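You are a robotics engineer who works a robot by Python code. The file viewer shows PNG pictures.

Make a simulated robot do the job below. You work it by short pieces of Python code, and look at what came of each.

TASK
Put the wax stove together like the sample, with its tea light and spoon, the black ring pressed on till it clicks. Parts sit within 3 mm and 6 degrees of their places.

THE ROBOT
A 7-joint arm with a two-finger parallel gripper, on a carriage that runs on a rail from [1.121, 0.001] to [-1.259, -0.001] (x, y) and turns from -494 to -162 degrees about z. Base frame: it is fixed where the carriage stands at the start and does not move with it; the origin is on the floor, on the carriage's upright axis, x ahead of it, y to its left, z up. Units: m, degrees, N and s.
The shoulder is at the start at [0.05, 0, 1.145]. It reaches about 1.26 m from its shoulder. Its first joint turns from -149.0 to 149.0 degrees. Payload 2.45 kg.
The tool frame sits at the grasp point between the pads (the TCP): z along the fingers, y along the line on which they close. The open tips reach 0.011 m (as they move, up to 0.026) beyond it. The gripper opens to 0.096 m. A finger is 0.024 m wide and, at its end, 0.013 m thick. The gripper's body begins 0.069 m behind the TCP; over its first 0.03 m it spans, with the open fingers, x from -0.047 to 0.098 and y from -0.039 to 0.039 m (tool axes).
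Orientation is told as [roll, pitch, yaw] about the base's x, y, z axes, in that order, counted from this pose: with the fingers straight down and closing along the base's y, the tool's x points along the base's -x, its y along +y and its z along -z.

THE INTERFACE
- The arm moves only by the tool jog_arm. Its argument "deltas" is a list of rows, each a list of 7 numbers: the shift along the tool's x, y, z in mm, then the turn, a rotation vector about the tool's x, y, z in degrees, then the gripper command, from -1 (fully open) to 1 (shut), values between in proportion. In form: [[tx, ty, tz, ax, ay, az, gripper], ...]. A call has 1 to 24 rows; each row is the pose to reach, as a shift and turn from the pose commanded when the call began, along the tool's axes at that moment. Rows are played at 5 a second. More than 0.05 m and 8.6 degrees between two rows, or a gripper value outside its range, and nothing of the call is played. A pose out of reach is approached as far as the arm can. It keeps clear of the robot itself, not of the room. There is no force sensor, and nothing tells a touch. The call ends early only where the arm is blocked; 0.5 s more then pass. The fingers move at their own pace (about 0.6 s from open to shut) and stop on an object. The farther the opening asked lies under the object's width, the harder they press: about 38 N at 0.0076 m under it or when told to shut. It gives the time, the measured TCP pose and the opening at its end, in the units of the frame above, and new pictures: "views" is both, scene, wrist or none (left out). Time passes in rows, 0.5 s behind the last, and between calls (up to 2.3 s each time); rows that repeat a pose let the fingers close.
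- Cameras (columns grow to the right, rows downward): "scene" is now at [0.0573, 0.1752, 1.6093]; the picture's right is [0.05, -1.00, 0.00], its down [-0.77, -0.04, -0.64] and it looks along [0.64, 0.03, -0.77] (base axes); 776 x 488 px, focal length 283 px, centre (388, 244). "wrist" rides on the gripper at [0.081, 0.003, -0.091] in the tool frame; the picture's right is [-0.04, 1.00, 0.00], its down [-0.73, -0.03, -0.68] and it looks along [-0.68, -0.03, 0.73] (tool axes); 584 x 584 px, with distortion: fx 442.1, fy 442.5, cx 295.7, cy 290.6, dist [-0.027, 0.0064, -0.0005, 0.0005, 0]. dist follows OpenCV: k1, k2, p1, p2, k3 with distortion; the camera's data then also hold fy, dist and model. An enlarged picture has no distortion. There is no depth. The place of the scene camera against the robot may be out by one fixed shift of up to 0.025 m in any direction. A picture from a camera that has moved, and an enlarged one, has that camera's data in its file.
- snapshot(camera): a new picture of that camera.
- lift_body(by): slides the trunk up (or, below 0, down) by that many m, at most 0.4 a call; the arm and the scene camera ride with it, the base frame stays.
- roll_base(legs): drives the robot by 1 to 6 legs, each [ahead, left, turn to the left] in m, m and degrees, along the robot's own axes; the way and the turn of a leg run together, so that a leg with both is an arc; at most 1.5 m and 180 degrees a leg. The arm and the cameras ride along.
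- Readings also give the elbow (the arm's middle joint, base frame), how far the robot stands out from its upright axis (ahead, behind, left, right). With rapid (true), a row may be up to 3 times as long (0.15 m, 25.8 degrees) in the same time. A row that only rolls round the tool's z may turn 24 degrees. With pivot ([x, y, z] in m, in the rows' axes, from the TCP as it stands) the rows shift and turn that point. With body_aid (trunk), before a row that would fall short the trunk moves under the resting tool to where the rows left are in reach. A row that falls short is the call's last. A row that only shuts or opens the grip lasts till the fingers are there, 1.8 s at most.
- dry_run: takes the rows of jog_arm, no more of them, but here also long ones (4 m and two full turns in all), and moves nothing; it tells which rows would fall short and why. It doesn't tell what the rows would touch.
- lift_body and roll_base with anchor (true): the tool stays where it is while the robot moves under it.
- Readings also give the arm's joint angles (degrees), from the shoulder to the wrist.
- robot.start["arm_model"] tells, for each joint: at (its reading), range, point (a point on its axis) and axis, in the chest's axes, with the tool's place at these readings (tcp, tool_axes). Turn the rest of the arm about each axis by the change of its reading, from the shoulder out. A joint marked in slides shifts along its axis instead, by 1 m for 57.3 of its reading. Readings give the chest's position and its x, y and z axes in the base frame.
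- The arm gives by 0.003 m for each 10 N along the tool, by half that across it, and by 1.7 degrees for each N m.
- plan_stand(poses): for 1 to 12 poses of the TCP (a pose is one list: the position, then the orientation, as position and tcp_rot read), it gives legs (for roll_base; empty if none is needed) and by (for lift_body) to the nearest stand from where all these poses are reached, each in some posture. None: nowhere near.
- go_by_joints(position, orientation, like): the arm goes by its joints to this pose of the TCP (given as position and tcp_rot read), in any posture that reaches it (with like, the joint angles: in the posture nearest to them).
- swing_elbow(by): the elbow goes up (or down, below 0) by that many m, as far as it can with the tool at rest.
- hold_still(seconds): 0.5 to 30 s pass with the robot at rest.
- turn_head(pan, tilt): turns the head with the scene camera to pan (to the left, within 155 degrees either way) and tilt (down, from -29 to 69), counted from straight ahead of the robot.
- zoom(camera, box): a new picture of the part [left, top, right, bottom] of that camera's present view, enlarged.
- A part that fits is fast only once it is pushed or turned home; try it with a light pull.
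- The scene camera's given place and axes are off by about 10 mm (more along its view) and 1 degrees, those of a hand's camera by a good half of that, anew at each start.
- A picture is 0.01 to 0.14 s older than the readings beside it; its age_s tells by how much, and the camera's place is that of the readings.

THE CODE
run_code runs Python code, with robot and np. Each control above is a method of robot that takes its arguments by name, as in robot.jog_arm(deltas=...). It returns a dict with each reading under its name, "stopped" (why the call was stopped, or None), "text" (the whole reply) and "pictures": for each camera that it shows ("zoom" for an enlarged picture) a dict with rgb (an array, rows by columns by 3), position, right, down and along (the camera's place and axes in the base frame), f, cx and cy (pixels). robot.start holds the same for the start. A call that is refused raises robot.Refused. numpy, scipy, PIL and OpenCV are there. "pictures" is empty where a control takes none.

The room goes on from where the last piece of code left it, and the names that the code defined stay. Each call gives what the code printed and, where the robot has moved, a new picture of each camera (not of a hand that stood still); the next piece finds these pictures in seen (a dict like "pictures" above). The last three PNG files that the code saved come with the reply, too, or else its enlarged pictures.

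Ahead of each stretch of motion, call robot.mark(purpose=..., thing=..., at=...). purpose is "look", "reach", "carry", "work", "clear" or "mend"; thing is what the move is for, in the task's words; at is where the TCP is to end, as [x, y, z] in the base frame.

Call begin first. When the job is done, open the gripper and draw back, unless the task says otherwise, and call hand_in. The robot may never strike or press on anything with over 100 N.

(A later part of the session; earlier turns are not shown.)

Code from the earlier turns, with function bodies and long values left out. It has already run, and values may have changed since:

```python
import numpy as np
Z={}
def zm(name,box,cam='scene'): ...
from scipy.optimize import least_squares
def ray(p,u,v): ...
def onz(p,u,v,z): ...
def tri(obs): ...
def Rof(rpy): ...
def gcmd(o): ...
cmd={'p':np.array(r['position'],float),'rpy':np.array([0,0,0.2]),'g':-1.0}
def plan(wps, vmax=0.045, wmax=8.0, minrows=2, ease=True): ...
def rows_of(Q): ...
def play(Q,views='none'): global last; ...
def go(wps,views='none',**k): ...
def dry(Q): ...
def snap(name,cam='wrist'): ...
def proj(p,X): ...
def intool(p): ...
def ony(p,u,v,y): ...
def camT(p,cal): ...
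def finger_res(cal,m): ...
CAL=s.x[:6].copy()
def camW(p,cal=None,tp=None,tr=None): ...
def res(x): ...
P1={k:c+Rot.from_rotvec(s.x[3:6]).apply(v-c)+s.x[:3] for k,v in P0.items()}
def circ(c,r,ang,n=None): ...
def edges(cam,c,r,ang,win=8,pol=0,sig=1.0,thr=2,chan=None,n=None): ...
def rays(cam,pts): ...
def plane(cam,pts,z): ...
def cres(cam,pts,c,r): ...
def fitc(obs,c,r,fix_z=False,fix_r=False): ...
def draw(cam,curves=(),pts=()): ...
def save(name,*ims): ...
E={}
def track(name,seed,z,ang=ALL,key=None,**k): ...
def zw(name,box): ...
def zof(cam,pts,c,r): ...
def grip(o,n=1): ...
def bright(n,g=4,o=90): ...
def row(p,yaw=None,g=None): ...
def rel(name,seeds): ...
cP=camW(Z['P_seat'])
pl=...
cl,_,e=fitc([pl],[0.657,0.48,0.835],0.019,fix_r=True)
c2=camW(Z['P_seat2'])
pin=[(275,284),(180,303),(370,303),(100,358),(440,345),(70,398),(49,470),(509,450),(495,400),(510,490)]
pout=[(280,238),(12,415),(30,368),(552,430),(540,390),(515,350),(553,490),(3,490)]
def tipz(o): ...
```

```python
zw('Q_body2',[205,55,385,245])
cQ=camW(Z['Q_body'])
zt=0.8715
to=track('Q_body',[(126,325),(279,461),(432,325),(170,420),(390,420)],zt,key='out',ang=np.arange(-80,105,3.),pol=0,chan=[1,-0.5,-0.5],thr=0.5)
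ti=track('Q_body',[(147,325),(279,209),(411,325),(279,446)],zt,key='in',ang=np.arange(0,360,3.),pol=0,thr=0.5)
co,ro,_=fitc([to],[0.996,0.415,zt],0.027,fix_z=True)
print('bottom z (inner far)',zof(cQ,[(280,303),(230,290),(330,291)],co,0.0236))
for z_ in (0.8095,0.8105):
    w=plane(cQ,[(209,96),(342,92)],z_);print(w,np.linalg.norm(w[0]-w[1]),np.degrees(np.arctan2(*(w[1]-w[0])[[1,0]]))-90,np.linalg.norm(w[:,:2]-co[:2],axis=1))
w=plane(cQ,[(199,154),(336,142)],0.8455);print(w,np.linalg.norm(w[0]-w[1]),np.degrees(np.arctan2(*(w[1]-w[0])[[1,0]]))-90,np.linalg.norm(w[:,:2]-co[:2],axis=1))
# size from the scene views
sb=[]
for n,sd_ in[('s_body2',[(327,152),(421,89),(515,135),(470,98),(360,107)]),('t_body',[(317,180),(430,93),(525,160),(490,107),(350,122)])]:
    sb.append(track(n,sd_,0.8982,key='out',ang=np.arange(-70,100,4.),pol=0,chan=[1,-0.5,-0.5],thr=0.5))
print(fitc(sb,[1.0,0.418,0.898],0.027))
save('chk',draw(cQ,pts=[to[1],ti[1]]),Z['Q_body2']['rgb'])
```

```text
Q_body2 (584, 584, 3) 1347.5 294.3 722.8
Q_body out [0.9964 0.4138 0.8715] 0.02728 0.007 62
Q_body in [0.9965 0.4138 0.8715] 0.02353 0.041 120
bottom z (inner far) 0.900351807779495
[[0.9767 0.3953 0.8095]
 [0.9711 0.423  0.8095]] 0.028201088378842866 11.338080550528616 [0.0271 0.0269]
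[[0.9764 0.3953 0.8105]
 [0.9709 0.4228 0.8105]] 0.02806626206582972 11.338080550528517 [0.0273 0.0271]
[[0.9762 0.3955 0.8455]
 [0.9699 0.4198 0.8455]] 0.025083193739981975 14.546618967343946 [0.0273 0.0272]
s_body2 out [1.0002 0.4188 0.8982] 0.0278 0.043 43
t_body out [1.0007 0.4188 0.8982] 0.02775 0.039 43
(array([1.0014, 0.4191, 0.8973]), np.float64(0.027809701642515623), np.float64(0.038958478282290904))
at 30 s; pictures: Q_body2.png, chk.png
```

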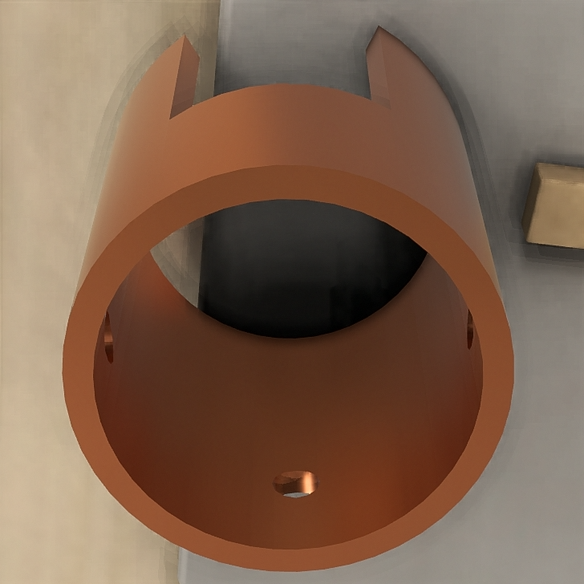

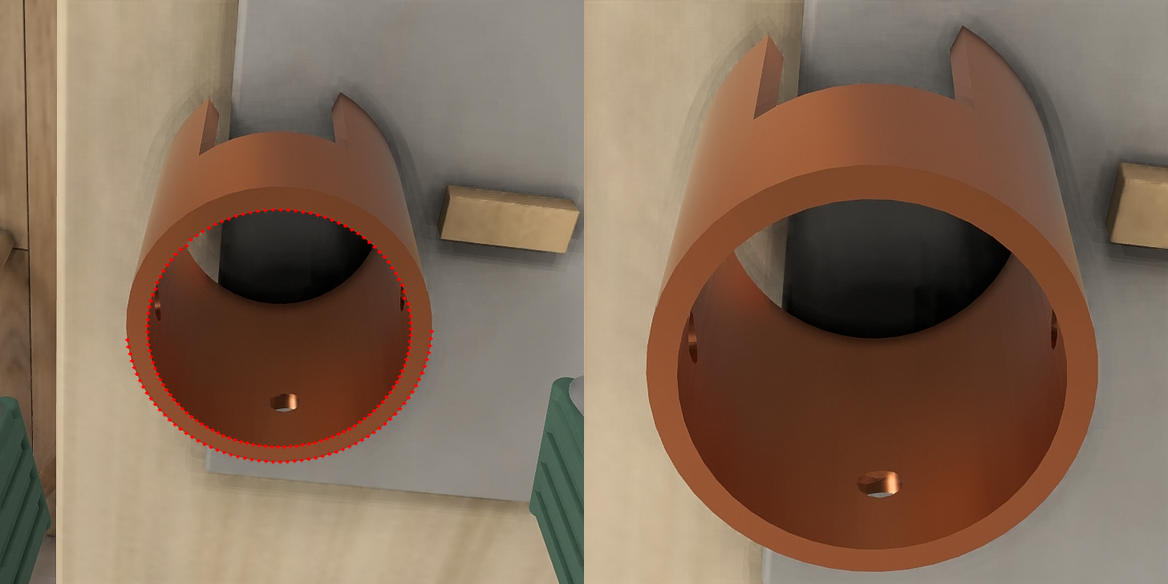

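```python
ct,_,_=fitc([to],[0.996,0.415,zt],0.0275,fix_r=True);print(ct,fitc([ti],[0.996,0.415,zt],0.02375,fix_r=True))
gp=np.array([ct[0],ct[1],0.8655])
robot.mark(purpose='reach',thing='stove body (copper tube)',at=gp.tolist())
Q=plan([([gp[0],gp[1],0.895],11.3,gcmd(0.072)),(gp,11.3,gcmd(0.063))],vmax=0.022)
r=play(np.vstack([Q,row(gp,11.3,gcmd(0.058)),row(gp,11.3,gcmd(0.0515))]))
zw('R_body',[150,80,450,380])
```

```text
[0.9971 0.4139 0.8703] (array([0.9973, 0.414 , 0.8701]), 0.02375, np.float64(0.041635437515615686))
n 7 cmd [0.9971 0.4139 0.8655] [ 0.   0.  11.3] | got [0.9974, 0.413, 0.8667] [0.2, 0.0, 11.5] open 0.0559 stopped None J [-34.3, 85.1, 6.6, 8.9, 0.1, -85.0, 23.1] chest [0.3486, 0.0007, 1.1455]
R_body (584, 584, 3) 853.9 283.7 410.0
at 33 s; pictures: scene, wrist, R_body.png
```

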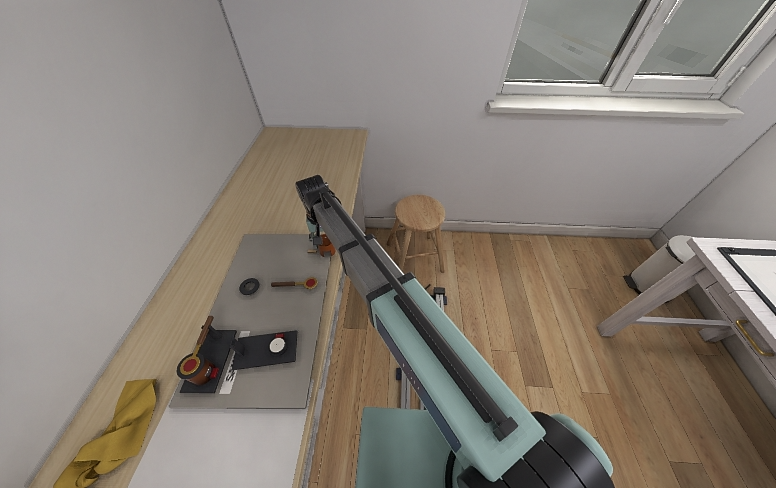

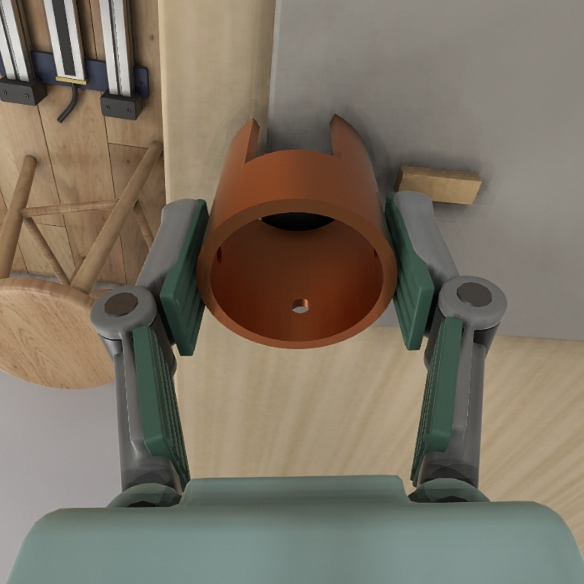

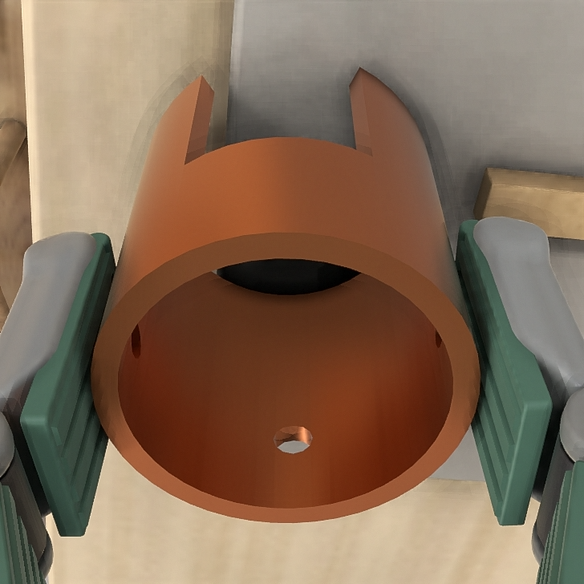

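```python
cR=camW(Z['R_body'])
ri_=track('R_body',[(118,388),(285,258),(454,388),(285,507)],0.8703,key='in',ang=np.arange(0,360,3.),pol=0,thr=0.5)
ro_=track('R_body',[(95,400),(285,523),(478,400),(150,485),(420,485)],0.8703,key='out',ang=np.arange(-45,70,3.),pol=0,chan=[1,-0.5,-0.5],thr=0.5)
print(fitc([ri_,ti],[0.997,0.414,0.87],0.0237))
for R_ in(0.0235,0.02375,0.024):
    print(R_,fitc([ri_],[0.997,0.414,0.87],R_,fix_r=True)[0],fitc([ti],[0.997,0.414,0.87],R_,fix_r=True)[0])
zw('R_win',[225,95,375,175])
print(tri([(cR,203,74),(camW(Z['Q_body2']),185,34)]),tri([(cR,360,67),(camW(Z['Q_body2']),379,25)]))
```

```text
R_body in [0.9961 0.4135 0.8703] 0.02343 0.06 119
R_body out [0.9961 0.4137 0.8703] 0.02707 0.008 39
(array([0.9989, 0.4141, 0.8672]), np.float64(0.02422121965723724), np.float64(0.07935712751847707))
0.0235 [0.9964 0.4136 0.87  ] [0.9965 0.4138 0.8717]
0.02375 [0.9973 0.4137 0.8691] [0.9973 0.414  0.8701]
0.024 [0.9981 0.4138 0.8681] [0.9982 0.4141 0.8685]
R_win (584, 584, 3) 1711.9 275.4 896.1
(array([0.9776, 0.3956, 0.8076]), [np.float64(0.00026243469597879036), np.float64(0.0002624346959786727)]) (array([0.9705, 0.4225, 0.8118]), [np.float64(7.009477651726845e-05), np.float64(7.009477651726242e-05)])
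at 33 s; pictures: R_win.png
```

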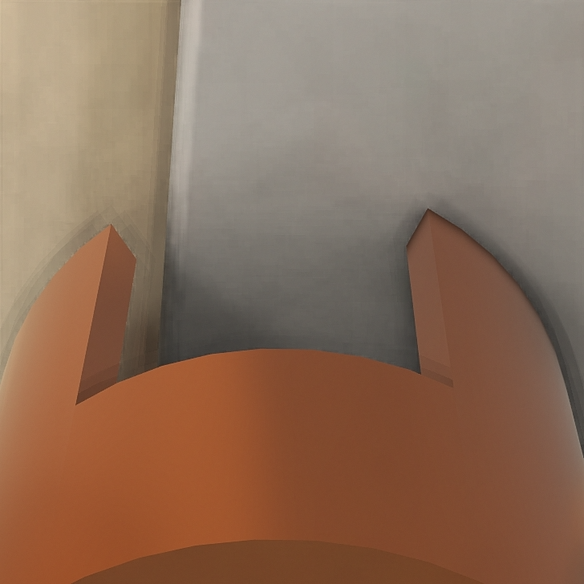

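```python
robot.mark(purpose='carry',thing='stove body (copper tube)',at=[0.6568,0.4795,0.877])
Q=plan([([0.992,0.416,0.892],22,None),([0.85,0.447,0.935],95,None),([0.675,0.477,0.925],176,None),([0.6575,0.4797,0.906],190.5,None)],wmax=8.3)
print(len(Q));dry(Q)
r=play(Q)
zw('S_body',[150,10,450,310]);zw('S_win',[215,30,375,190])
```

```text
24
every row is in reach
n 24 cmd [0.6575 0.4797 0.906 ] [  0.    0.  190.5] | got [0.6569, 0.4794, 0.9061] [0.1, -0.2, -169.4] open 0.0559 stopped None J [-61.3, 87.7, 1.4, 3.5, 0.0, -87.8, -129.0] chest [0.3487, 0.0008, 1.1455]
S_body (584, 584, 3) 850.6 283.8 546.0
S_win (584, 584, 3) 1592.8 294.8 946.3
at 38 s; pictures: scene, wrist, S_body.png, S_win.png
```

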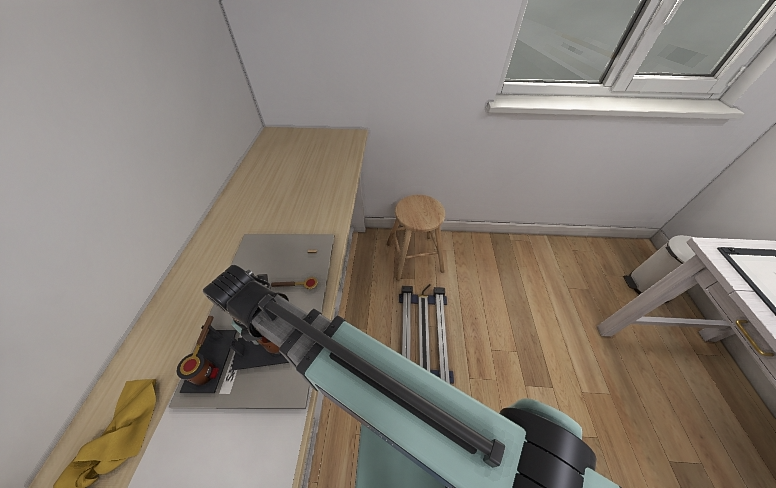

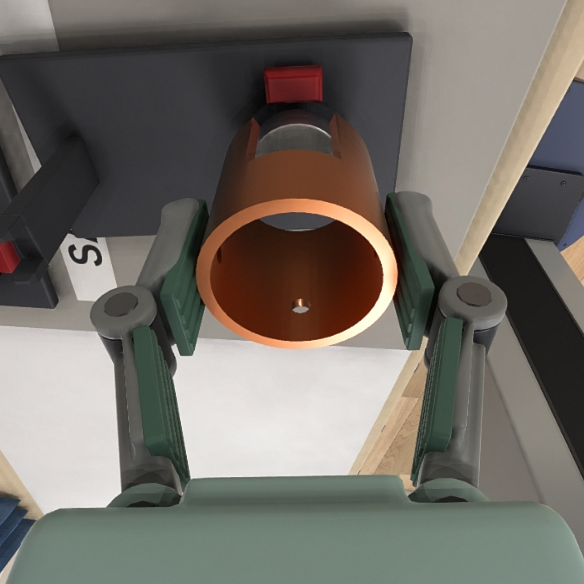

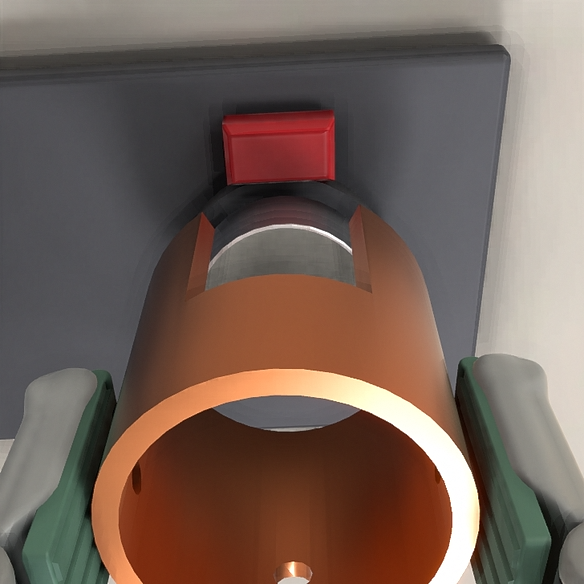

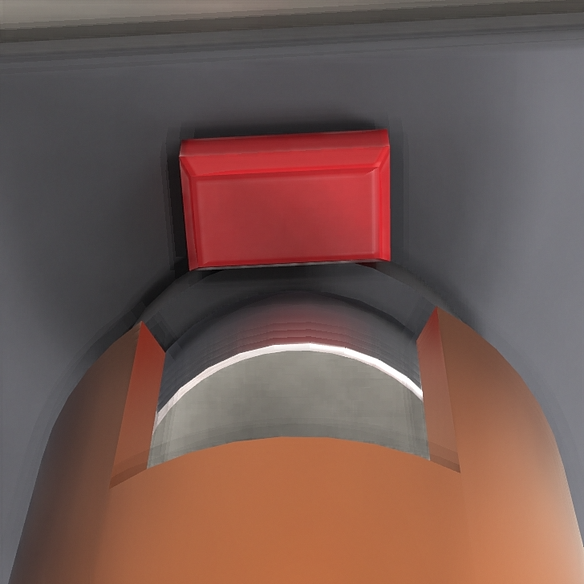

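```python
zw('S_far',[245,185,345,285]);zw('S_fork',[0,120,160,280])
cS=camW(Z['S_body']);cW=camW(Z['S_win']);cF=camW(Z['S_far'])
c0,_,_=fitc([(cS,[(285,224),(230,243),(335,237),(285,431),(235,421),(335,421)])],[0.657,0.48,0.835],0.019,fix_r=True);print(c0)
e1=edges(cW,c0,0.019,np.arange(-30,52,2.),win=5,pol=-1,thr=2);e2=edges(cF,c0,0.019,np.arange(150,232,2.),win=6,pol=-1,thr=2)
cl,_,e=fitc([(cW,e1),(cF,e2)],c0,0.019,fix_r=True);print('light',cl,e)
print('light fixed z',fitc([(cW,e1),(cF,e2)],[*c0[:2],0.8356],0.019,fix_z=True))
ti2=track('S_body',[(118,525),(285,394),(452,525),(170,435),(400,435)],0.9088,key='in',ang=np.arange(-100,120,3.),pol=0,thr=0.5)
ct,_,_=fitc([ti2],[0.657,0.48,0.909],0.024,fix_r=True);print('tube top',ct)
for zb in (0.848,0.849,0.850):
    w=plane(cW,[(141,321),(437,306),(166,352),(416,340)],zb);print(zb,np.linalg.norm(w[:,:2]-ct[:2],axis=1),np.degrees(np.arctan2(*(w[0]-w[1])[[1,0]]))-90,np.linalg.norm(w[2]-w[3]))
w=plane(cW,[(199,181),(379,171),(203,264),(377,256),(190,270),(391,260)],0.827);print(w,np.degrees(np.arctan2(*(w[0]-w[1])[[1,0]]))-90,np.linalg.norm(w[4]-w[5]))
q=dict(cW);q['rgb']=bright('S_win',3,50)
save('chk',draw(q,pts=[e1]),draw(cF,pts=[e2]),Z['S_fork']['rgb'])
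```

```text
S_far (584, 584, 3) 2577.9 296.3 616.3
S_fork (584, 584, 3) 1574.1 1068.5 618.4
[0.6673 0.4812 0.8714]
light [0.6677 0.481  0.8721] 0.07537903276878984
light fixed z (array([0.6474, 0.4779, 0.8356]), np.float64(0.024441885014489184), np.float64(0.0941419867159423))
S_body in [0.6566 0.4799 0.9088] 0.02393 0.038 74
tube top [0.6564 0.4799 0.9085]
0.848 [0.0273 0.0278 0.0236 0.0241] 11.139260934366192 0.024139485820791496
0.849 [0.0276 0.0281 0.0239 0.0244] 11.139260934366291 0.02398032373684799
0.85 [0.0278 0.0284 0.0242 0.0247] 11.139260934366163 0.023821161652904488
[[0.6836 0.4938 0.827 ]
 [0.6872 0.4758 0.827 ]
 [0.6754 0.4926 0.827 ]
 [0.6789 0.4744 0.827 ]
 [0.6746 0.4939 0.827 ]
 [0.6787 0.4729 0.827 ]] 11.244108836617656 0.02134399523404742
at 38 s; pictures: S_far.png, S_fork.png, chk.png
```

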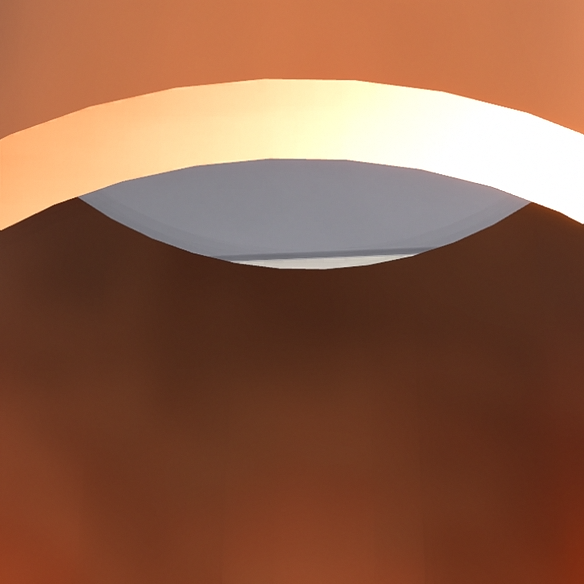

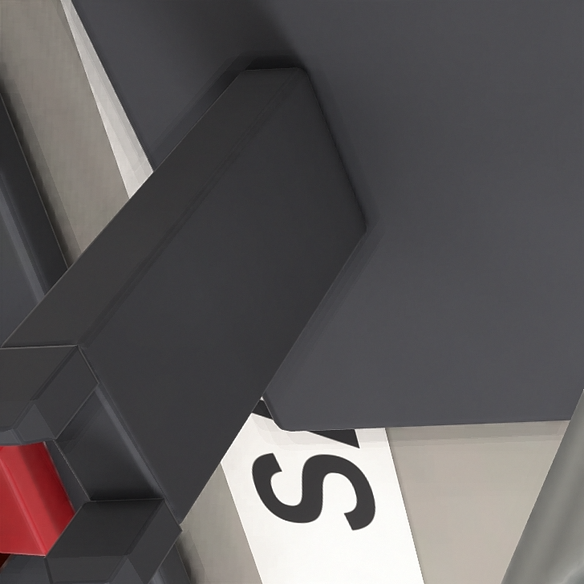

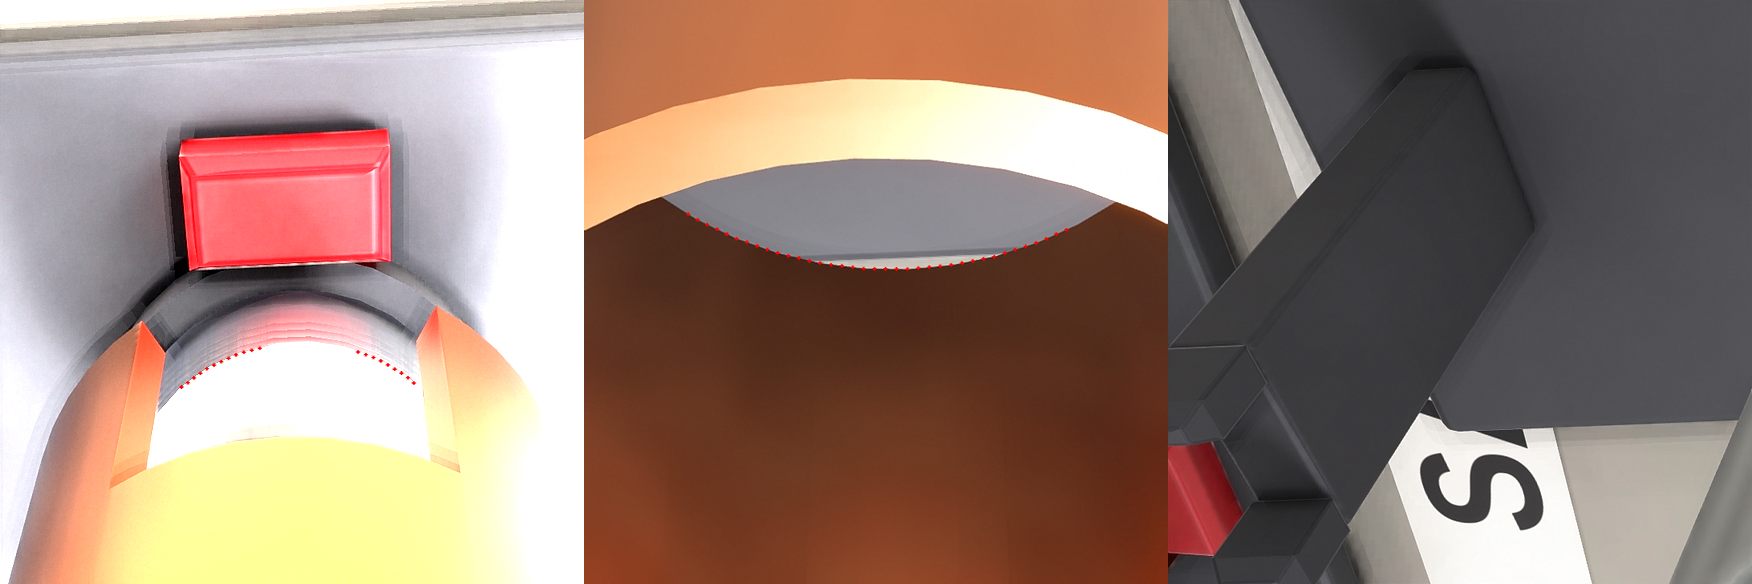

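```python
cb_,_,e=fitc([(cW,[(166,352),(416,340)]*8),(cF,e2)],[0.6564,0.48,0.849],0.024,fix_r=True);print('tube bottom',cb_,e)
c0,_,_=fitc([(cW,[(160,409),(215,366),(305,343),(370,356),(421,388)])],[0.655,0.48,0.8356],0.019,fix_r=True,fix_z=True)
e1=edges(cW,c0,0.019,np.arange(-30,55,2.),win=3,pol=-1,thr=2)
print('light',fitc([(cW,e1)],c0,0.019,fix_r=True,fix_z=True))
zw('S_seat',[250,90,340,140])
save('chk',bright('S_seat',3,50))
```

```text
tube bottom [0.6568 0.4793 0.8495] 0.04482838896240071
light (array([0.6533, 0.4789, 0.8356]), 0.019, np.float64(0.029685915715293304))
S_seat (584, 584, 3) 2854.3 296.8 1428.9
at 38 s; pictures: S_seat.png, chk.png
```

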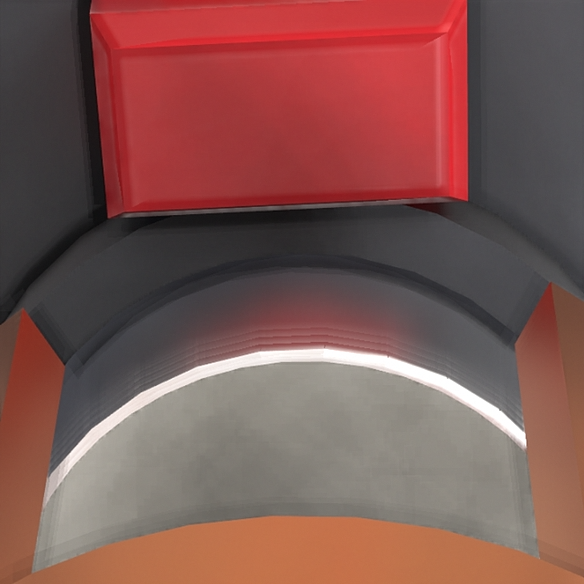

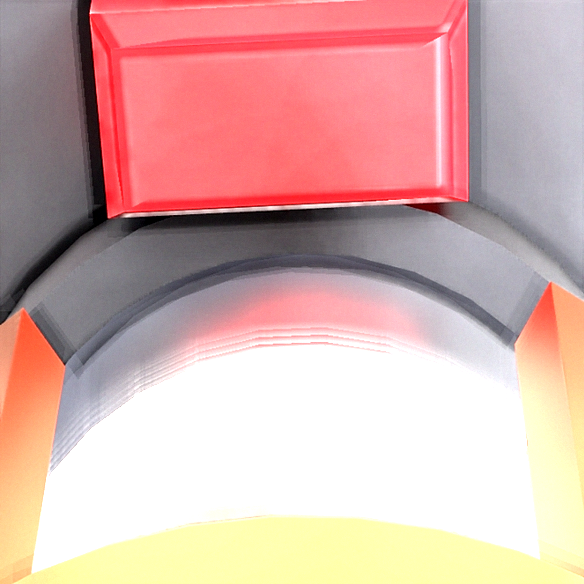

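```python
cE=camW(Z['S_seat'])
print(fitc([(cE,[(85,352),(150,301),(225,268),(300,255),(400,270),(470,305),(510,338)])],[0.653,0.479,0.8248],0.0195,fix_r=True,fix_z=True))
print(fitc([(cE,[(130,232),(70,270),(440,214),(500,245)])],[0.653,0.479,0.8248],0.0232,fix_r=True,fix_z=True))
r=go([([0.6545,0.4794,0.898],190.5,None),([0.6538,0.4793,0.8848],190.5,None)],vmax=0.012)
zw('T_win',[215,60,375,220]);zw('T_seat',[245,95,345,165])
save('chk',bright('T_seat',3,50))
```

```text
(array([0.6538, 0.479 , 0.8248]), 0.0195, np.float64(0.08977762663687008))
(array([0.6541, 0.4792, 0.8248]), 0.0232, np.float64(0.030031927700938446))
n 4 cmd [0.6538 0.4793 0.8848] [  0.    0.  190.5] | got [0.6534, 0.4782, 0.8845] [0.1, -0.2, -169.4] open 0.0559 stopped None J [-61.6, 85.4, 1.4, 3.4, 0.0, -85.6, -128.8] chest [0.3487, 0.0008, 1.1455]
T_win (584, 584, 3) 1599.3 294.8 839.2
T_seat (584, 584, 3) 2569.3 296.3 1227.9
at 40 s; pictures: scene, wrist, T_win.png, T_seat.png, chk.png
```

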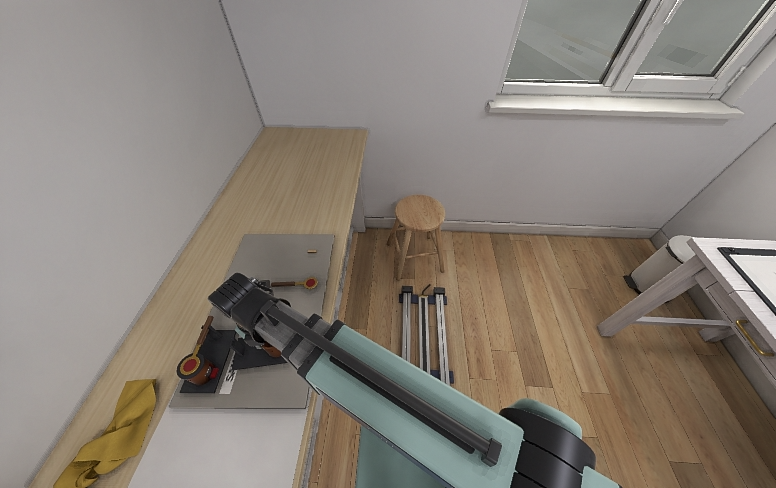

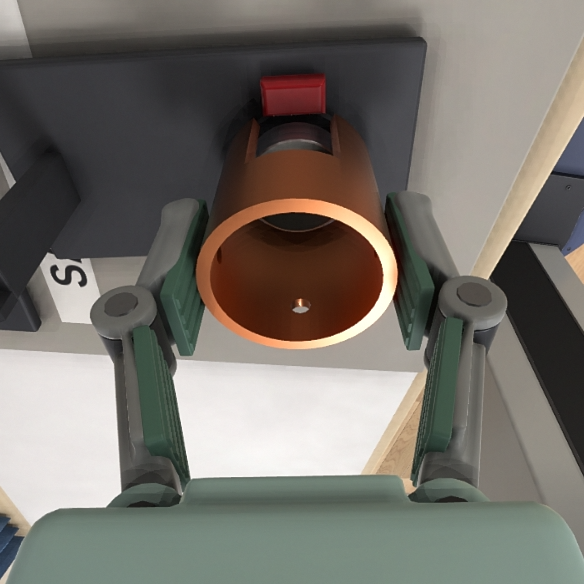

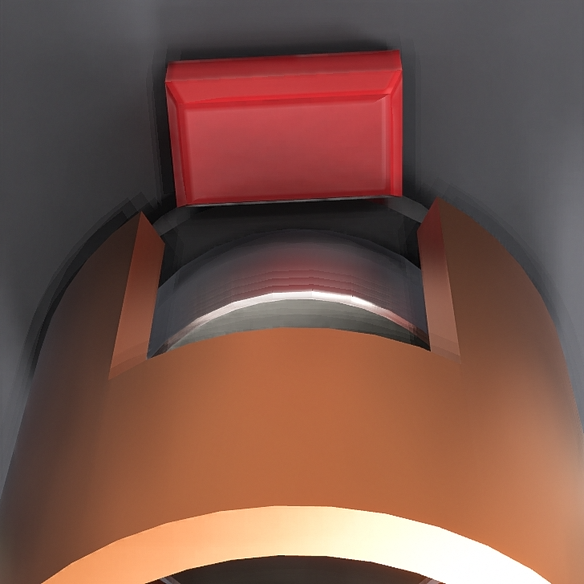

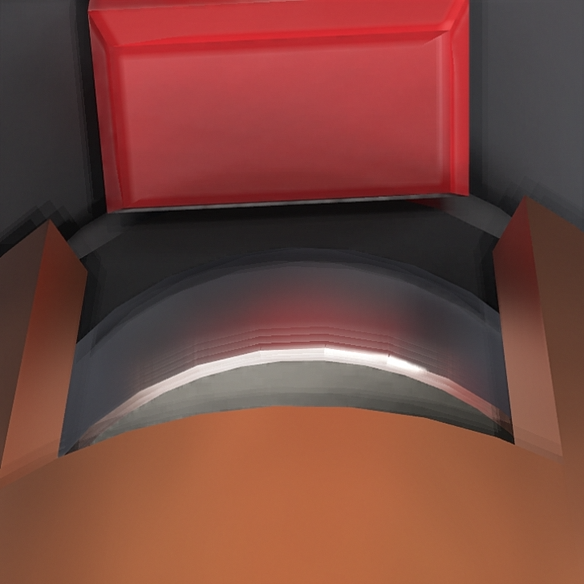

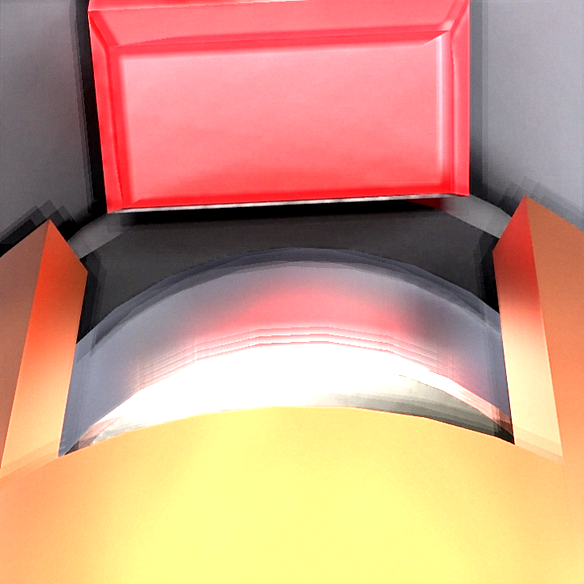

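```python
cT=camW(Z['T_seat'])
zw('T_far',[245,185,345,285]);cF2=camW(Z['T_far'])
zb=cmd['p'][2]-0.0565
e3=edges(cF2,[0.6531,0.4789,zb],0.024,np.arange(160,222,2.),win=7,pol=0,thr=1)
cb2,_,e=fitc([(cT,[(86,271),(493,252)]*8),(cF2,e3)],[0.653,0.479,zb],0.024,fix_r=True);print('tube bottom',cb2,e)
for zs in(0.8238,0.8248,0.8258):
    print(zs,fitc([(cT,[(77,342),(150,290),(220,259),(300,247),(400,264),(450,283),(498,313)])],[0.653,0.479,zs],0.0195,fix_r=True,fix_z=True)[0],
      fitc([(cT,[(80,259),(130,228),(440,209),(498,237)])],[0.653,0.479,zs],0.0232,fix_r=True,fix_z=True)[0])
print(tri([(cT,105,212),(cE,107,218)]),tri([(cT,469,194),(cE,468,200)]))
save('chk',draw(cF2,pts=[e3]))
```

```text
T_far (584, 584, 3) 2577.9 296.3 616.3
tube bottom [0.6533 0.4792 0.8291] 0.07851161229929793
0.8238 [0.6532 0.4792 0.8238] [0.6534 0.4791 0.8238]
0.8248 [0.6536 0.4792 0.8248] [0.6537 0.4792 0.8248]
0.8258 [0.654  0.4793 0.8258] [0.6541 0.4792 0.8258]
(array([0.6778, 0.4939, 0.8359]), [np.float64(4.469424238813487e-05), np.float64(4.4694242388103576e-05)]) (array([0.6805, 0.4737, 0.8325]), [np.float64(9.21796487276865e-05), np.float64(9.217964872753061e-05)])
at 40 s; pictures: T_far.png, chk.png
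```

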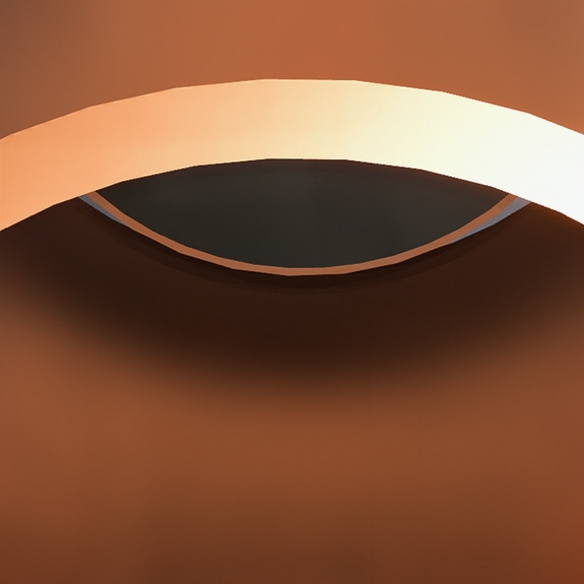

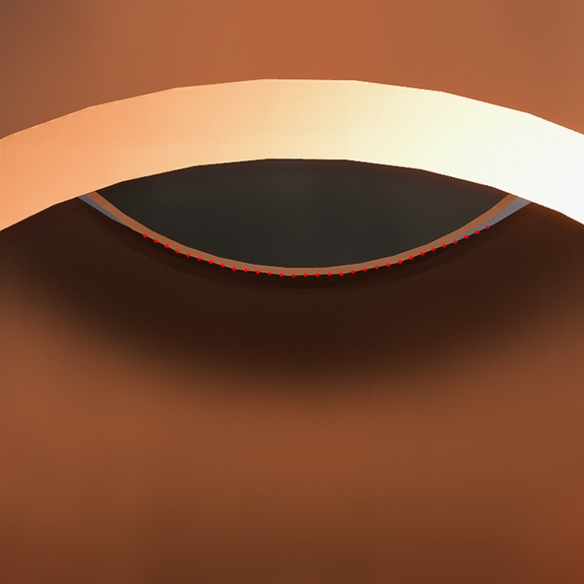

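```python
near=[(80,436),(140,394),(195,366),(258,351),(325,347),(390,355),(455,379),(508,413)]
far=[(100,194),(140,231),(210,261),(300,275),(370,271),(450,242),(510,207)]
cl,_,e=fitc([(cT,near),(cF2,far)],[0.6535,0.479,0.8356],0.019,fix_r=True);print('light',cl,e)
zs=cl[2]-0.011
cs=fitc([(cT,[(77,342),(150,290),(220,259),(300,247),(400,264),(450,283),(498,313)])],[0.653,0.479,zs],0.0195,fix_r=True,fix_z=True)[0];print('seat',cs)
cb2=cb_-Z['S_win']['tp']+cmd['p'];print('tube bottom',cb2,(cs-cb2)*1000)
```

```text
light [0.653  0.4788 0.8358] 0.050908627251392
seat [0.6536 0.4792 0.8248]
tube bottom [0.6531 0.4789 0.8283] [ 0.5059  0.3132 -3.4764]
at 40 s; pictures: none, as the robot has not moved
```

```python
r=play([row([0.6542,0.4795,0.8835]),row([0.6542,0.4795,0.8812]),row([0.6542,0.4795,0.8785]),row([0.6542,0.4795,0.8760])])
zw('U_win',[215,60,375,220]);zw('U_seat',[245,95,345,165]);zw('U_far',[245,185,345,285])
```

```text
n 4 cmd [0.6542 0.4795 0.876 ] [  0.    0.  190.5] | got [0.6544, 0.4794, 0.8776] [0.1, -0.2, -169.4] open 0.0559 stopped None J [-61.6, 84.6, 1.4, 3.5, 0.0, -84.8, -128.8] chest [0.3487, 0.0006, 1.1455]
U_win (584, 584, 3) 1599.3 294.8 839.2
U_seat (584, 584, 3) 2569.3 296.3 1227.9
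U_far (584, 584, 3) 2577.9 296.3 616.3
at 41 s; pictures: scene, wrist, U_win.png, U_seat.png, U_far.png
```

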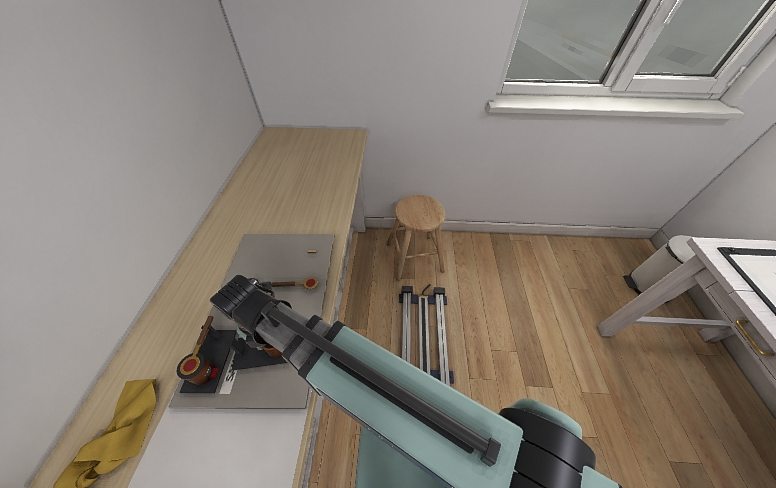

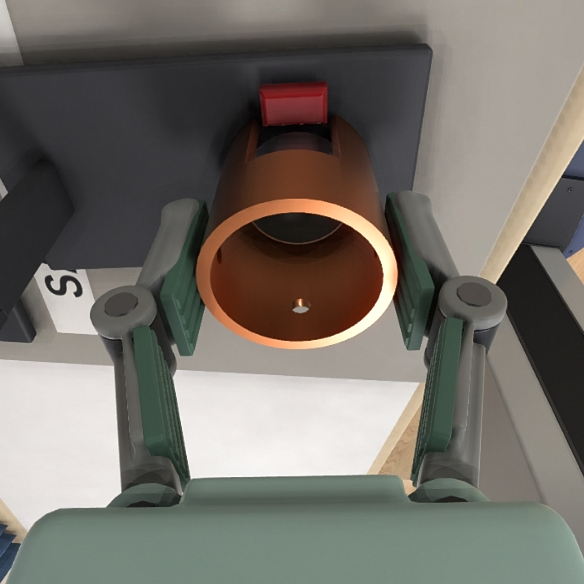

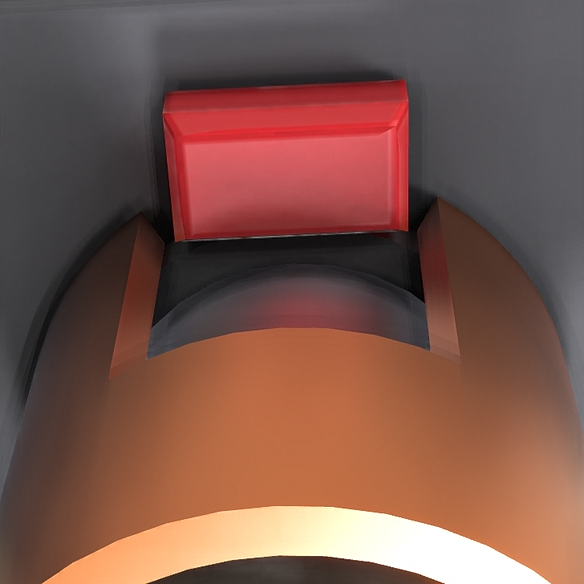

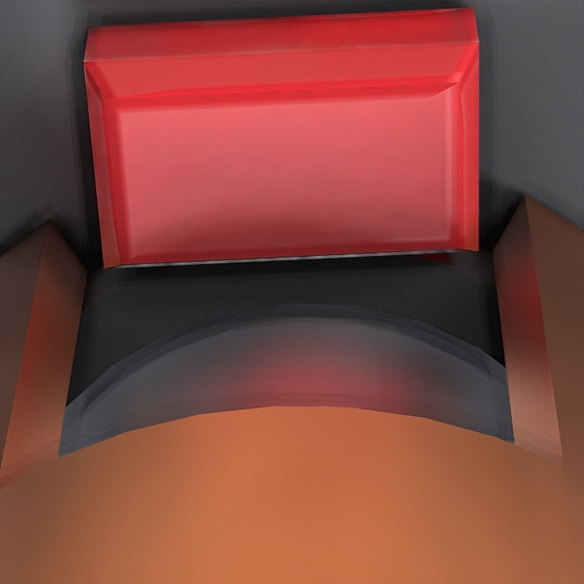

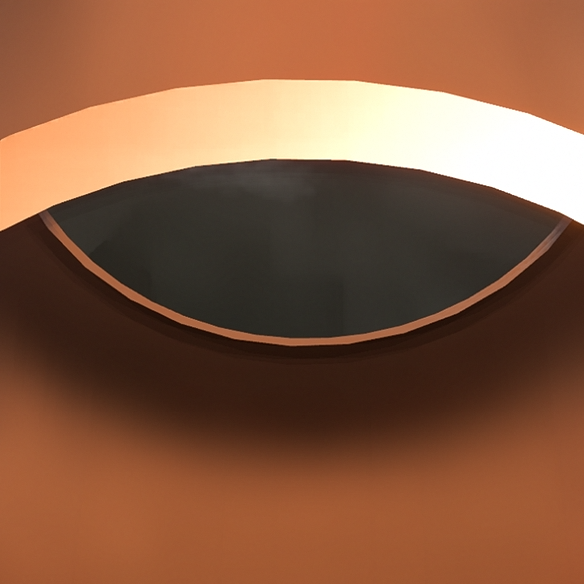

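```python
farU=[(42,216),(85,266),(150,310),(220,336),(295,346),(370,340),(440,318),(510,280),(568,222)]
nearU=[(66,406),(140,353),(210,318),(300,302),(400,318),(460,341),(507,369)]
def f(x):
    tp=cmd['p']+x
    return np.r_[cres(camW(Z['U_far'],tp=tp),farU,cl,0.019),cres(camW(Z['U_seat'],tp=tp),nearU,cs,0.0195)]*1000
s=least_squares(f,np.zeros(3),x_scale=0.001);print(cmd['p']+s.x,f(s.x).round(2))
print('tube bottom z',cmd['p'][2]+s.x[2]-0.0565,'base top',zs-0.005)
```

```text
[0.654  0.4793 0.8773] [-0.08  0.06  0.11  0.13  0.09  0.02 -0.14 -0.08 -0.18 -0.03 -0.32 -0.03
  0.14  0.01  0.08  0.19]
tube bottom z 0.8208146538185209 base top 0.8197884145052776
at 41 s; pictures: none, as the robot has not moved
```

```python
robot.mark(purpose='clear',thing='stove body (copper tube)',at=[0.656,0.481,0.925])
Q0=np.array([row([0.6542,0.4795,0.8772]),row([0.6542,0.4795,0.8772],g=gcmd(0.072))])
r=play(Q0)
robot.mark(purpose='reach',thing='black ring',at=[0.837,0.631,0.838])
r=go([([0.6555,0.4805,0.915],187,gcmd(0.076)),([0.73,0.535,0.945],150,None),([0.825,0.62,0.915],110,None),([0.8373,0.631,0.878],105,gcmd(0.076))])
zw('W_ring',[160,50,440,330])
zm('w_stove',[245,305,305,370])
```

```text
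n 2 cmd [0.6542 0.4795 0.8772] [  0.    0.  190.5] | got [0.6544, 0.4794, 0.8776] [0.0, -0.2, -169.4] open 0.0715 stopped None J [-61.6, 84.6, 1.4, 3.5, 0.0, -84.7, -128.8] chest [0.3487, 0.0006, 1.1455]
n 14 cmd [0.8373 0.631  0.878 ] [  0.   0. 105.] | got [0.8373, 0.6317, 0.8786] [0.2, 0.2, 105.1] open 0.0754 stopped None J [-54.9, 86.3, 8.0, 9.8, 0.0, -86.6, -49.9] chest [0.3487, 0.0006, 1.1455]
W_ring (584, 584, 3) 913.5 283.2 501.7
w_stove (488, 776, 3) 2125.5 1236.4 -458.0
at 45 s; pictures: scene, wrist, W_ring.png, w_stove.png
```

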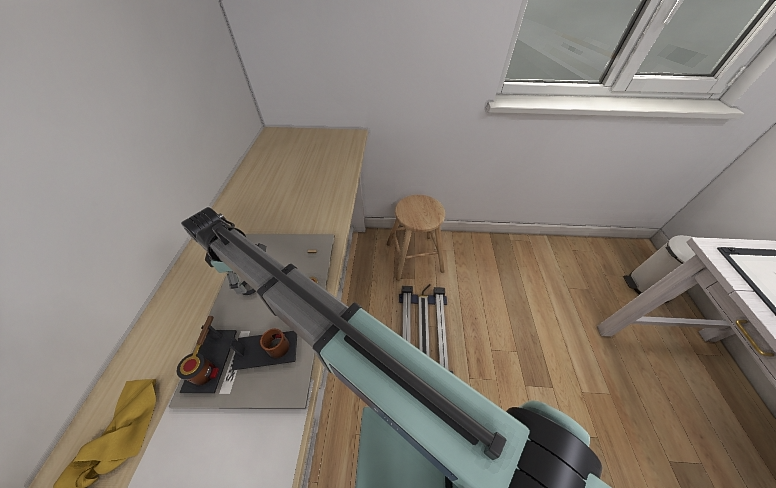

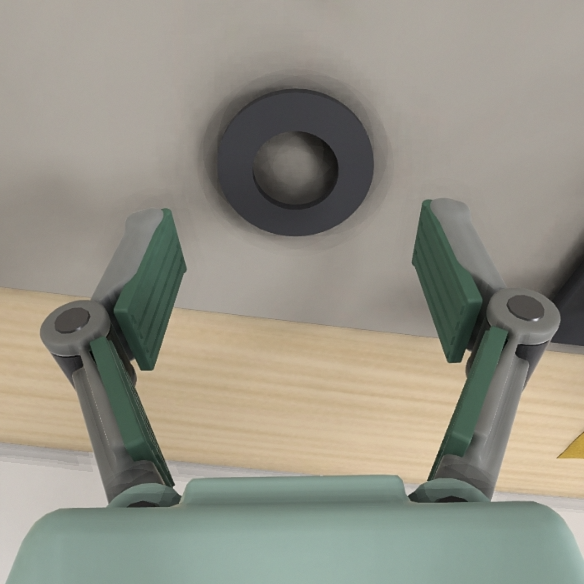

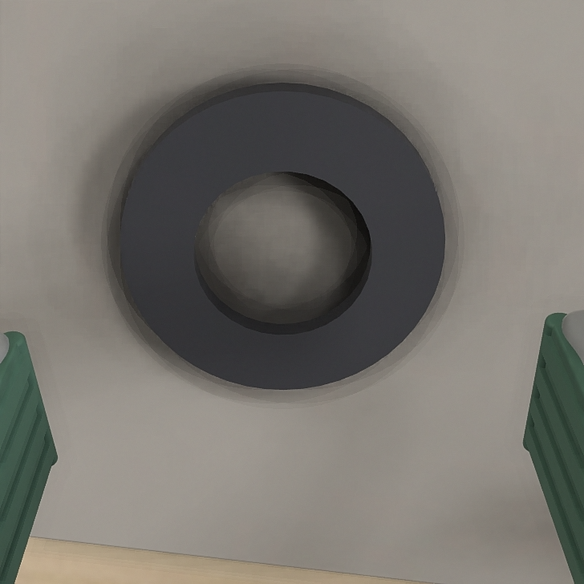

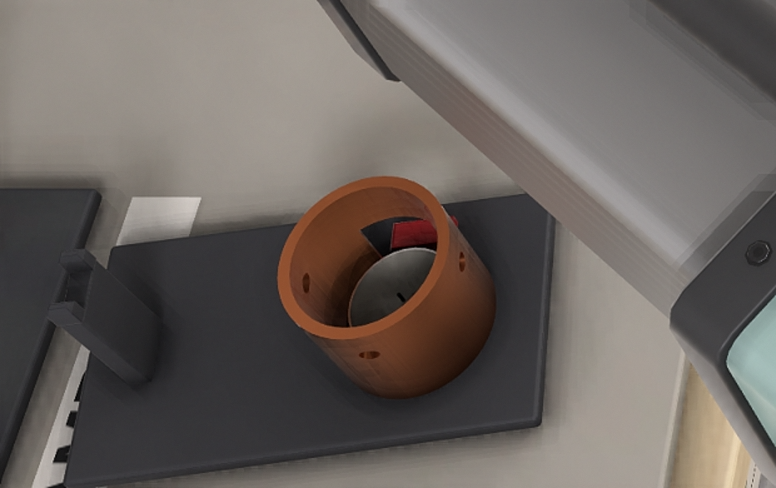

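```python
cWr=camW(Z['W_ring'])
wr=track('W_ring',[(120,245),(283,389),(445,240),(170,350),(400,345)],0.819,key='ring',ang=np.arange(15,195,3.),pol=1)
cr,_,e=fitc([wr],[0.837,0.631,0.819],0.030,fix_r=True);print(cr,e)
print(fitc([wr,(camW(Z['B_ring']),E['B_ring','ring']),(camW(Z['C_ring']),E['C_ring','ring'])],[0.837,0.631,0.819],0.030))
print('plate bottom',zof(cWr,[(283,82)],cr,0.03),'top near',np.linalg.norm(plane(cWr,[(283,91)],cr[2])[0,:2]-cr[:2]))
hole=[(194,254),(283,171),(372,250),(283,335)];ch,rh,_=fitc([(cWr,hole)],cr,0.016,fix_z=True);print(ch,rh,'hole bottom',zof(cWr,[(283,323)],ch,rh))
cC=camW(Z['C_ring']);print('C hole',np.linalg.norm(plane(cC,[(200,467)],0.819)[0,:2]-[0.8373,0.631]),zof(cC,[(215,448),(120,428)],[0.8373,0.631,0.819],rh))
zw('W_ring2',[205,75,385,255])
save('chk',bright('W_ring2',2.5,40))
```

```text
W_ring ring [0.8382 0.6306 0.819 ] 0.02977 0.047 56
[0.838  0.6312 0.8178] 0.0474584105961736
(array([0.838 , 0.6318, 0.8173]), np.float64(0.03011231447265335), np.float64(0.24343800370123758))
plate bottom 0.8151731642264072 top near 0.029491215537284874
[0.8377 0.6314 0.8178] 0.016472715234043197 hole bottom 0.8135640505042874
C hole 0.01666696985343189 0.8159826505231472
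W_ring2 (584, 584, 3) 1423.8 294.5 698.3
at 45 s; pictures: W_ring2.png, chk.png
```

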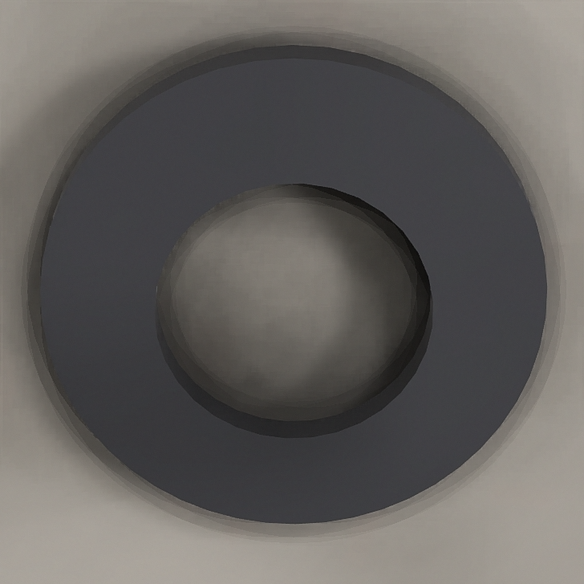

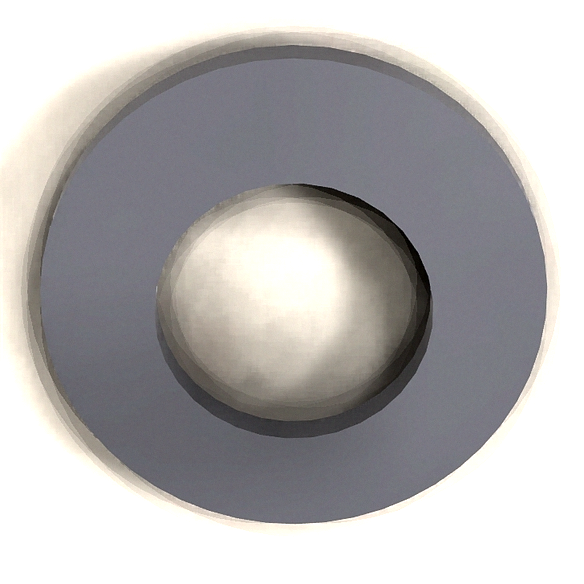

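```python
gp=np.array([0.8379,0.6311,0.8364])
robot.mark(purpose='reach',thing='black ring',at=gp.tolist())
Q=plan([(gp,105,gcmd(0.069))],vmax=0.018)
r=play(np.vstack([Q,row(gp,105,gcmd(0.063)),row(gp,105,gcmd(0.0555))]))
zw('X_ring',[150,90,450,390])
```

```text
n 7 cmd [0.8379 0.6311 0.8364] [  0.   0. 105.] | got [0.8375, 0.6309, 0.8364] [0.2, 0.2, 105.1] open 0.0581 stopped None J [-54.9, 83.2, 8.1, 9.9, 0.0, -83.5, -49.9] chest [0.3486, 0.0006, 1.1455]
X_ring (584, 584, 3) 854.1 283.6 390.5
at 47 s; pictures: scene, wrist, X_ring.png
```

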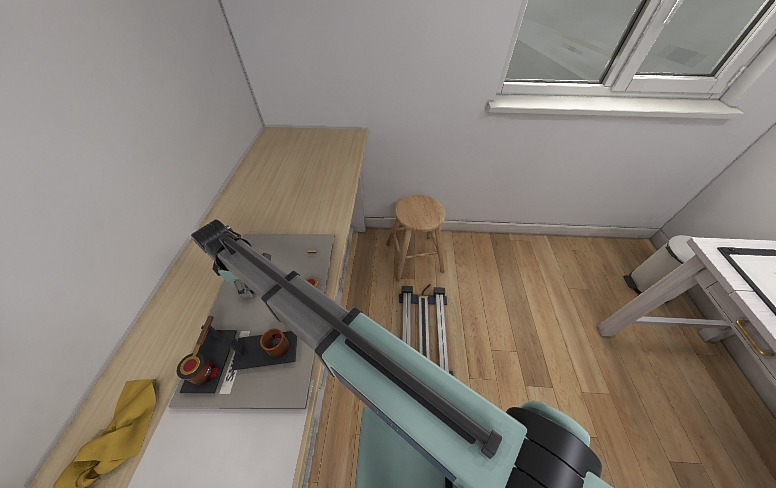

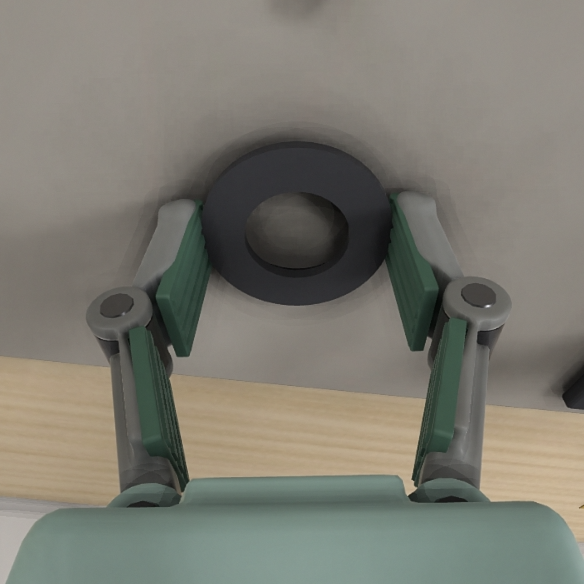

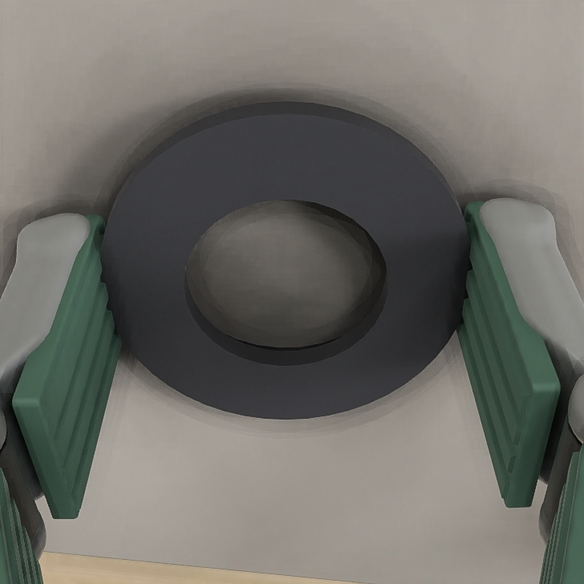

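```python
xr=track('X_ring',[(110,305),(285,419),(465,300),(180,390),(400,385)],0.8183,key='ring',ang=np.arange(45,165,3.),pol=1)
print(fitc([xr],[0.838,0.631,0.818],0.0299,fix_r=True), fitc([xr,wr],[0.838,0.631,0.818],0.03))
robot.mark(purpose='carry',thing='black ring',at=[0.655,0.4785,0.903])
r=go([([0.832,0.626,0.868],105,None),([0.76,0.565,0.935],103,None),([0.67,0.491,0.945],101,None),([0.6555,0.4785,0.926],100.5,None)])
zw('Y_ring',[150,70,450,370])
```

```text
X_ring ring [0.8381 0.6311 0.8183] 0.02973 0.003 40
(array([0.838 , 0.6316, 0.8177]), 0.0299, np.float64(0.002656134379309949)) (array([0.8381, 0.631 , 0.8183]), np.float64(0.029897397711887284), np.float64(0.030880729742718133))
n 9 cmd [0.6555 0.4785 0.926 ] [  0.    0.  100.5] | got [0.6558, 0.4793, 0.9264] [-0.3, -0.1, 100.5] open 0.0581 stopped None J [-61.4, 89.9, 1.5, 3.2, -0.1, -89.6, -38.9] chest [0.3487, 0.0006, 1.1455]
Y_ring (584, 584, 3) 853.4 283.7 429.6
at 49 s; pictures: scene, wrist, Y_ring.png
```

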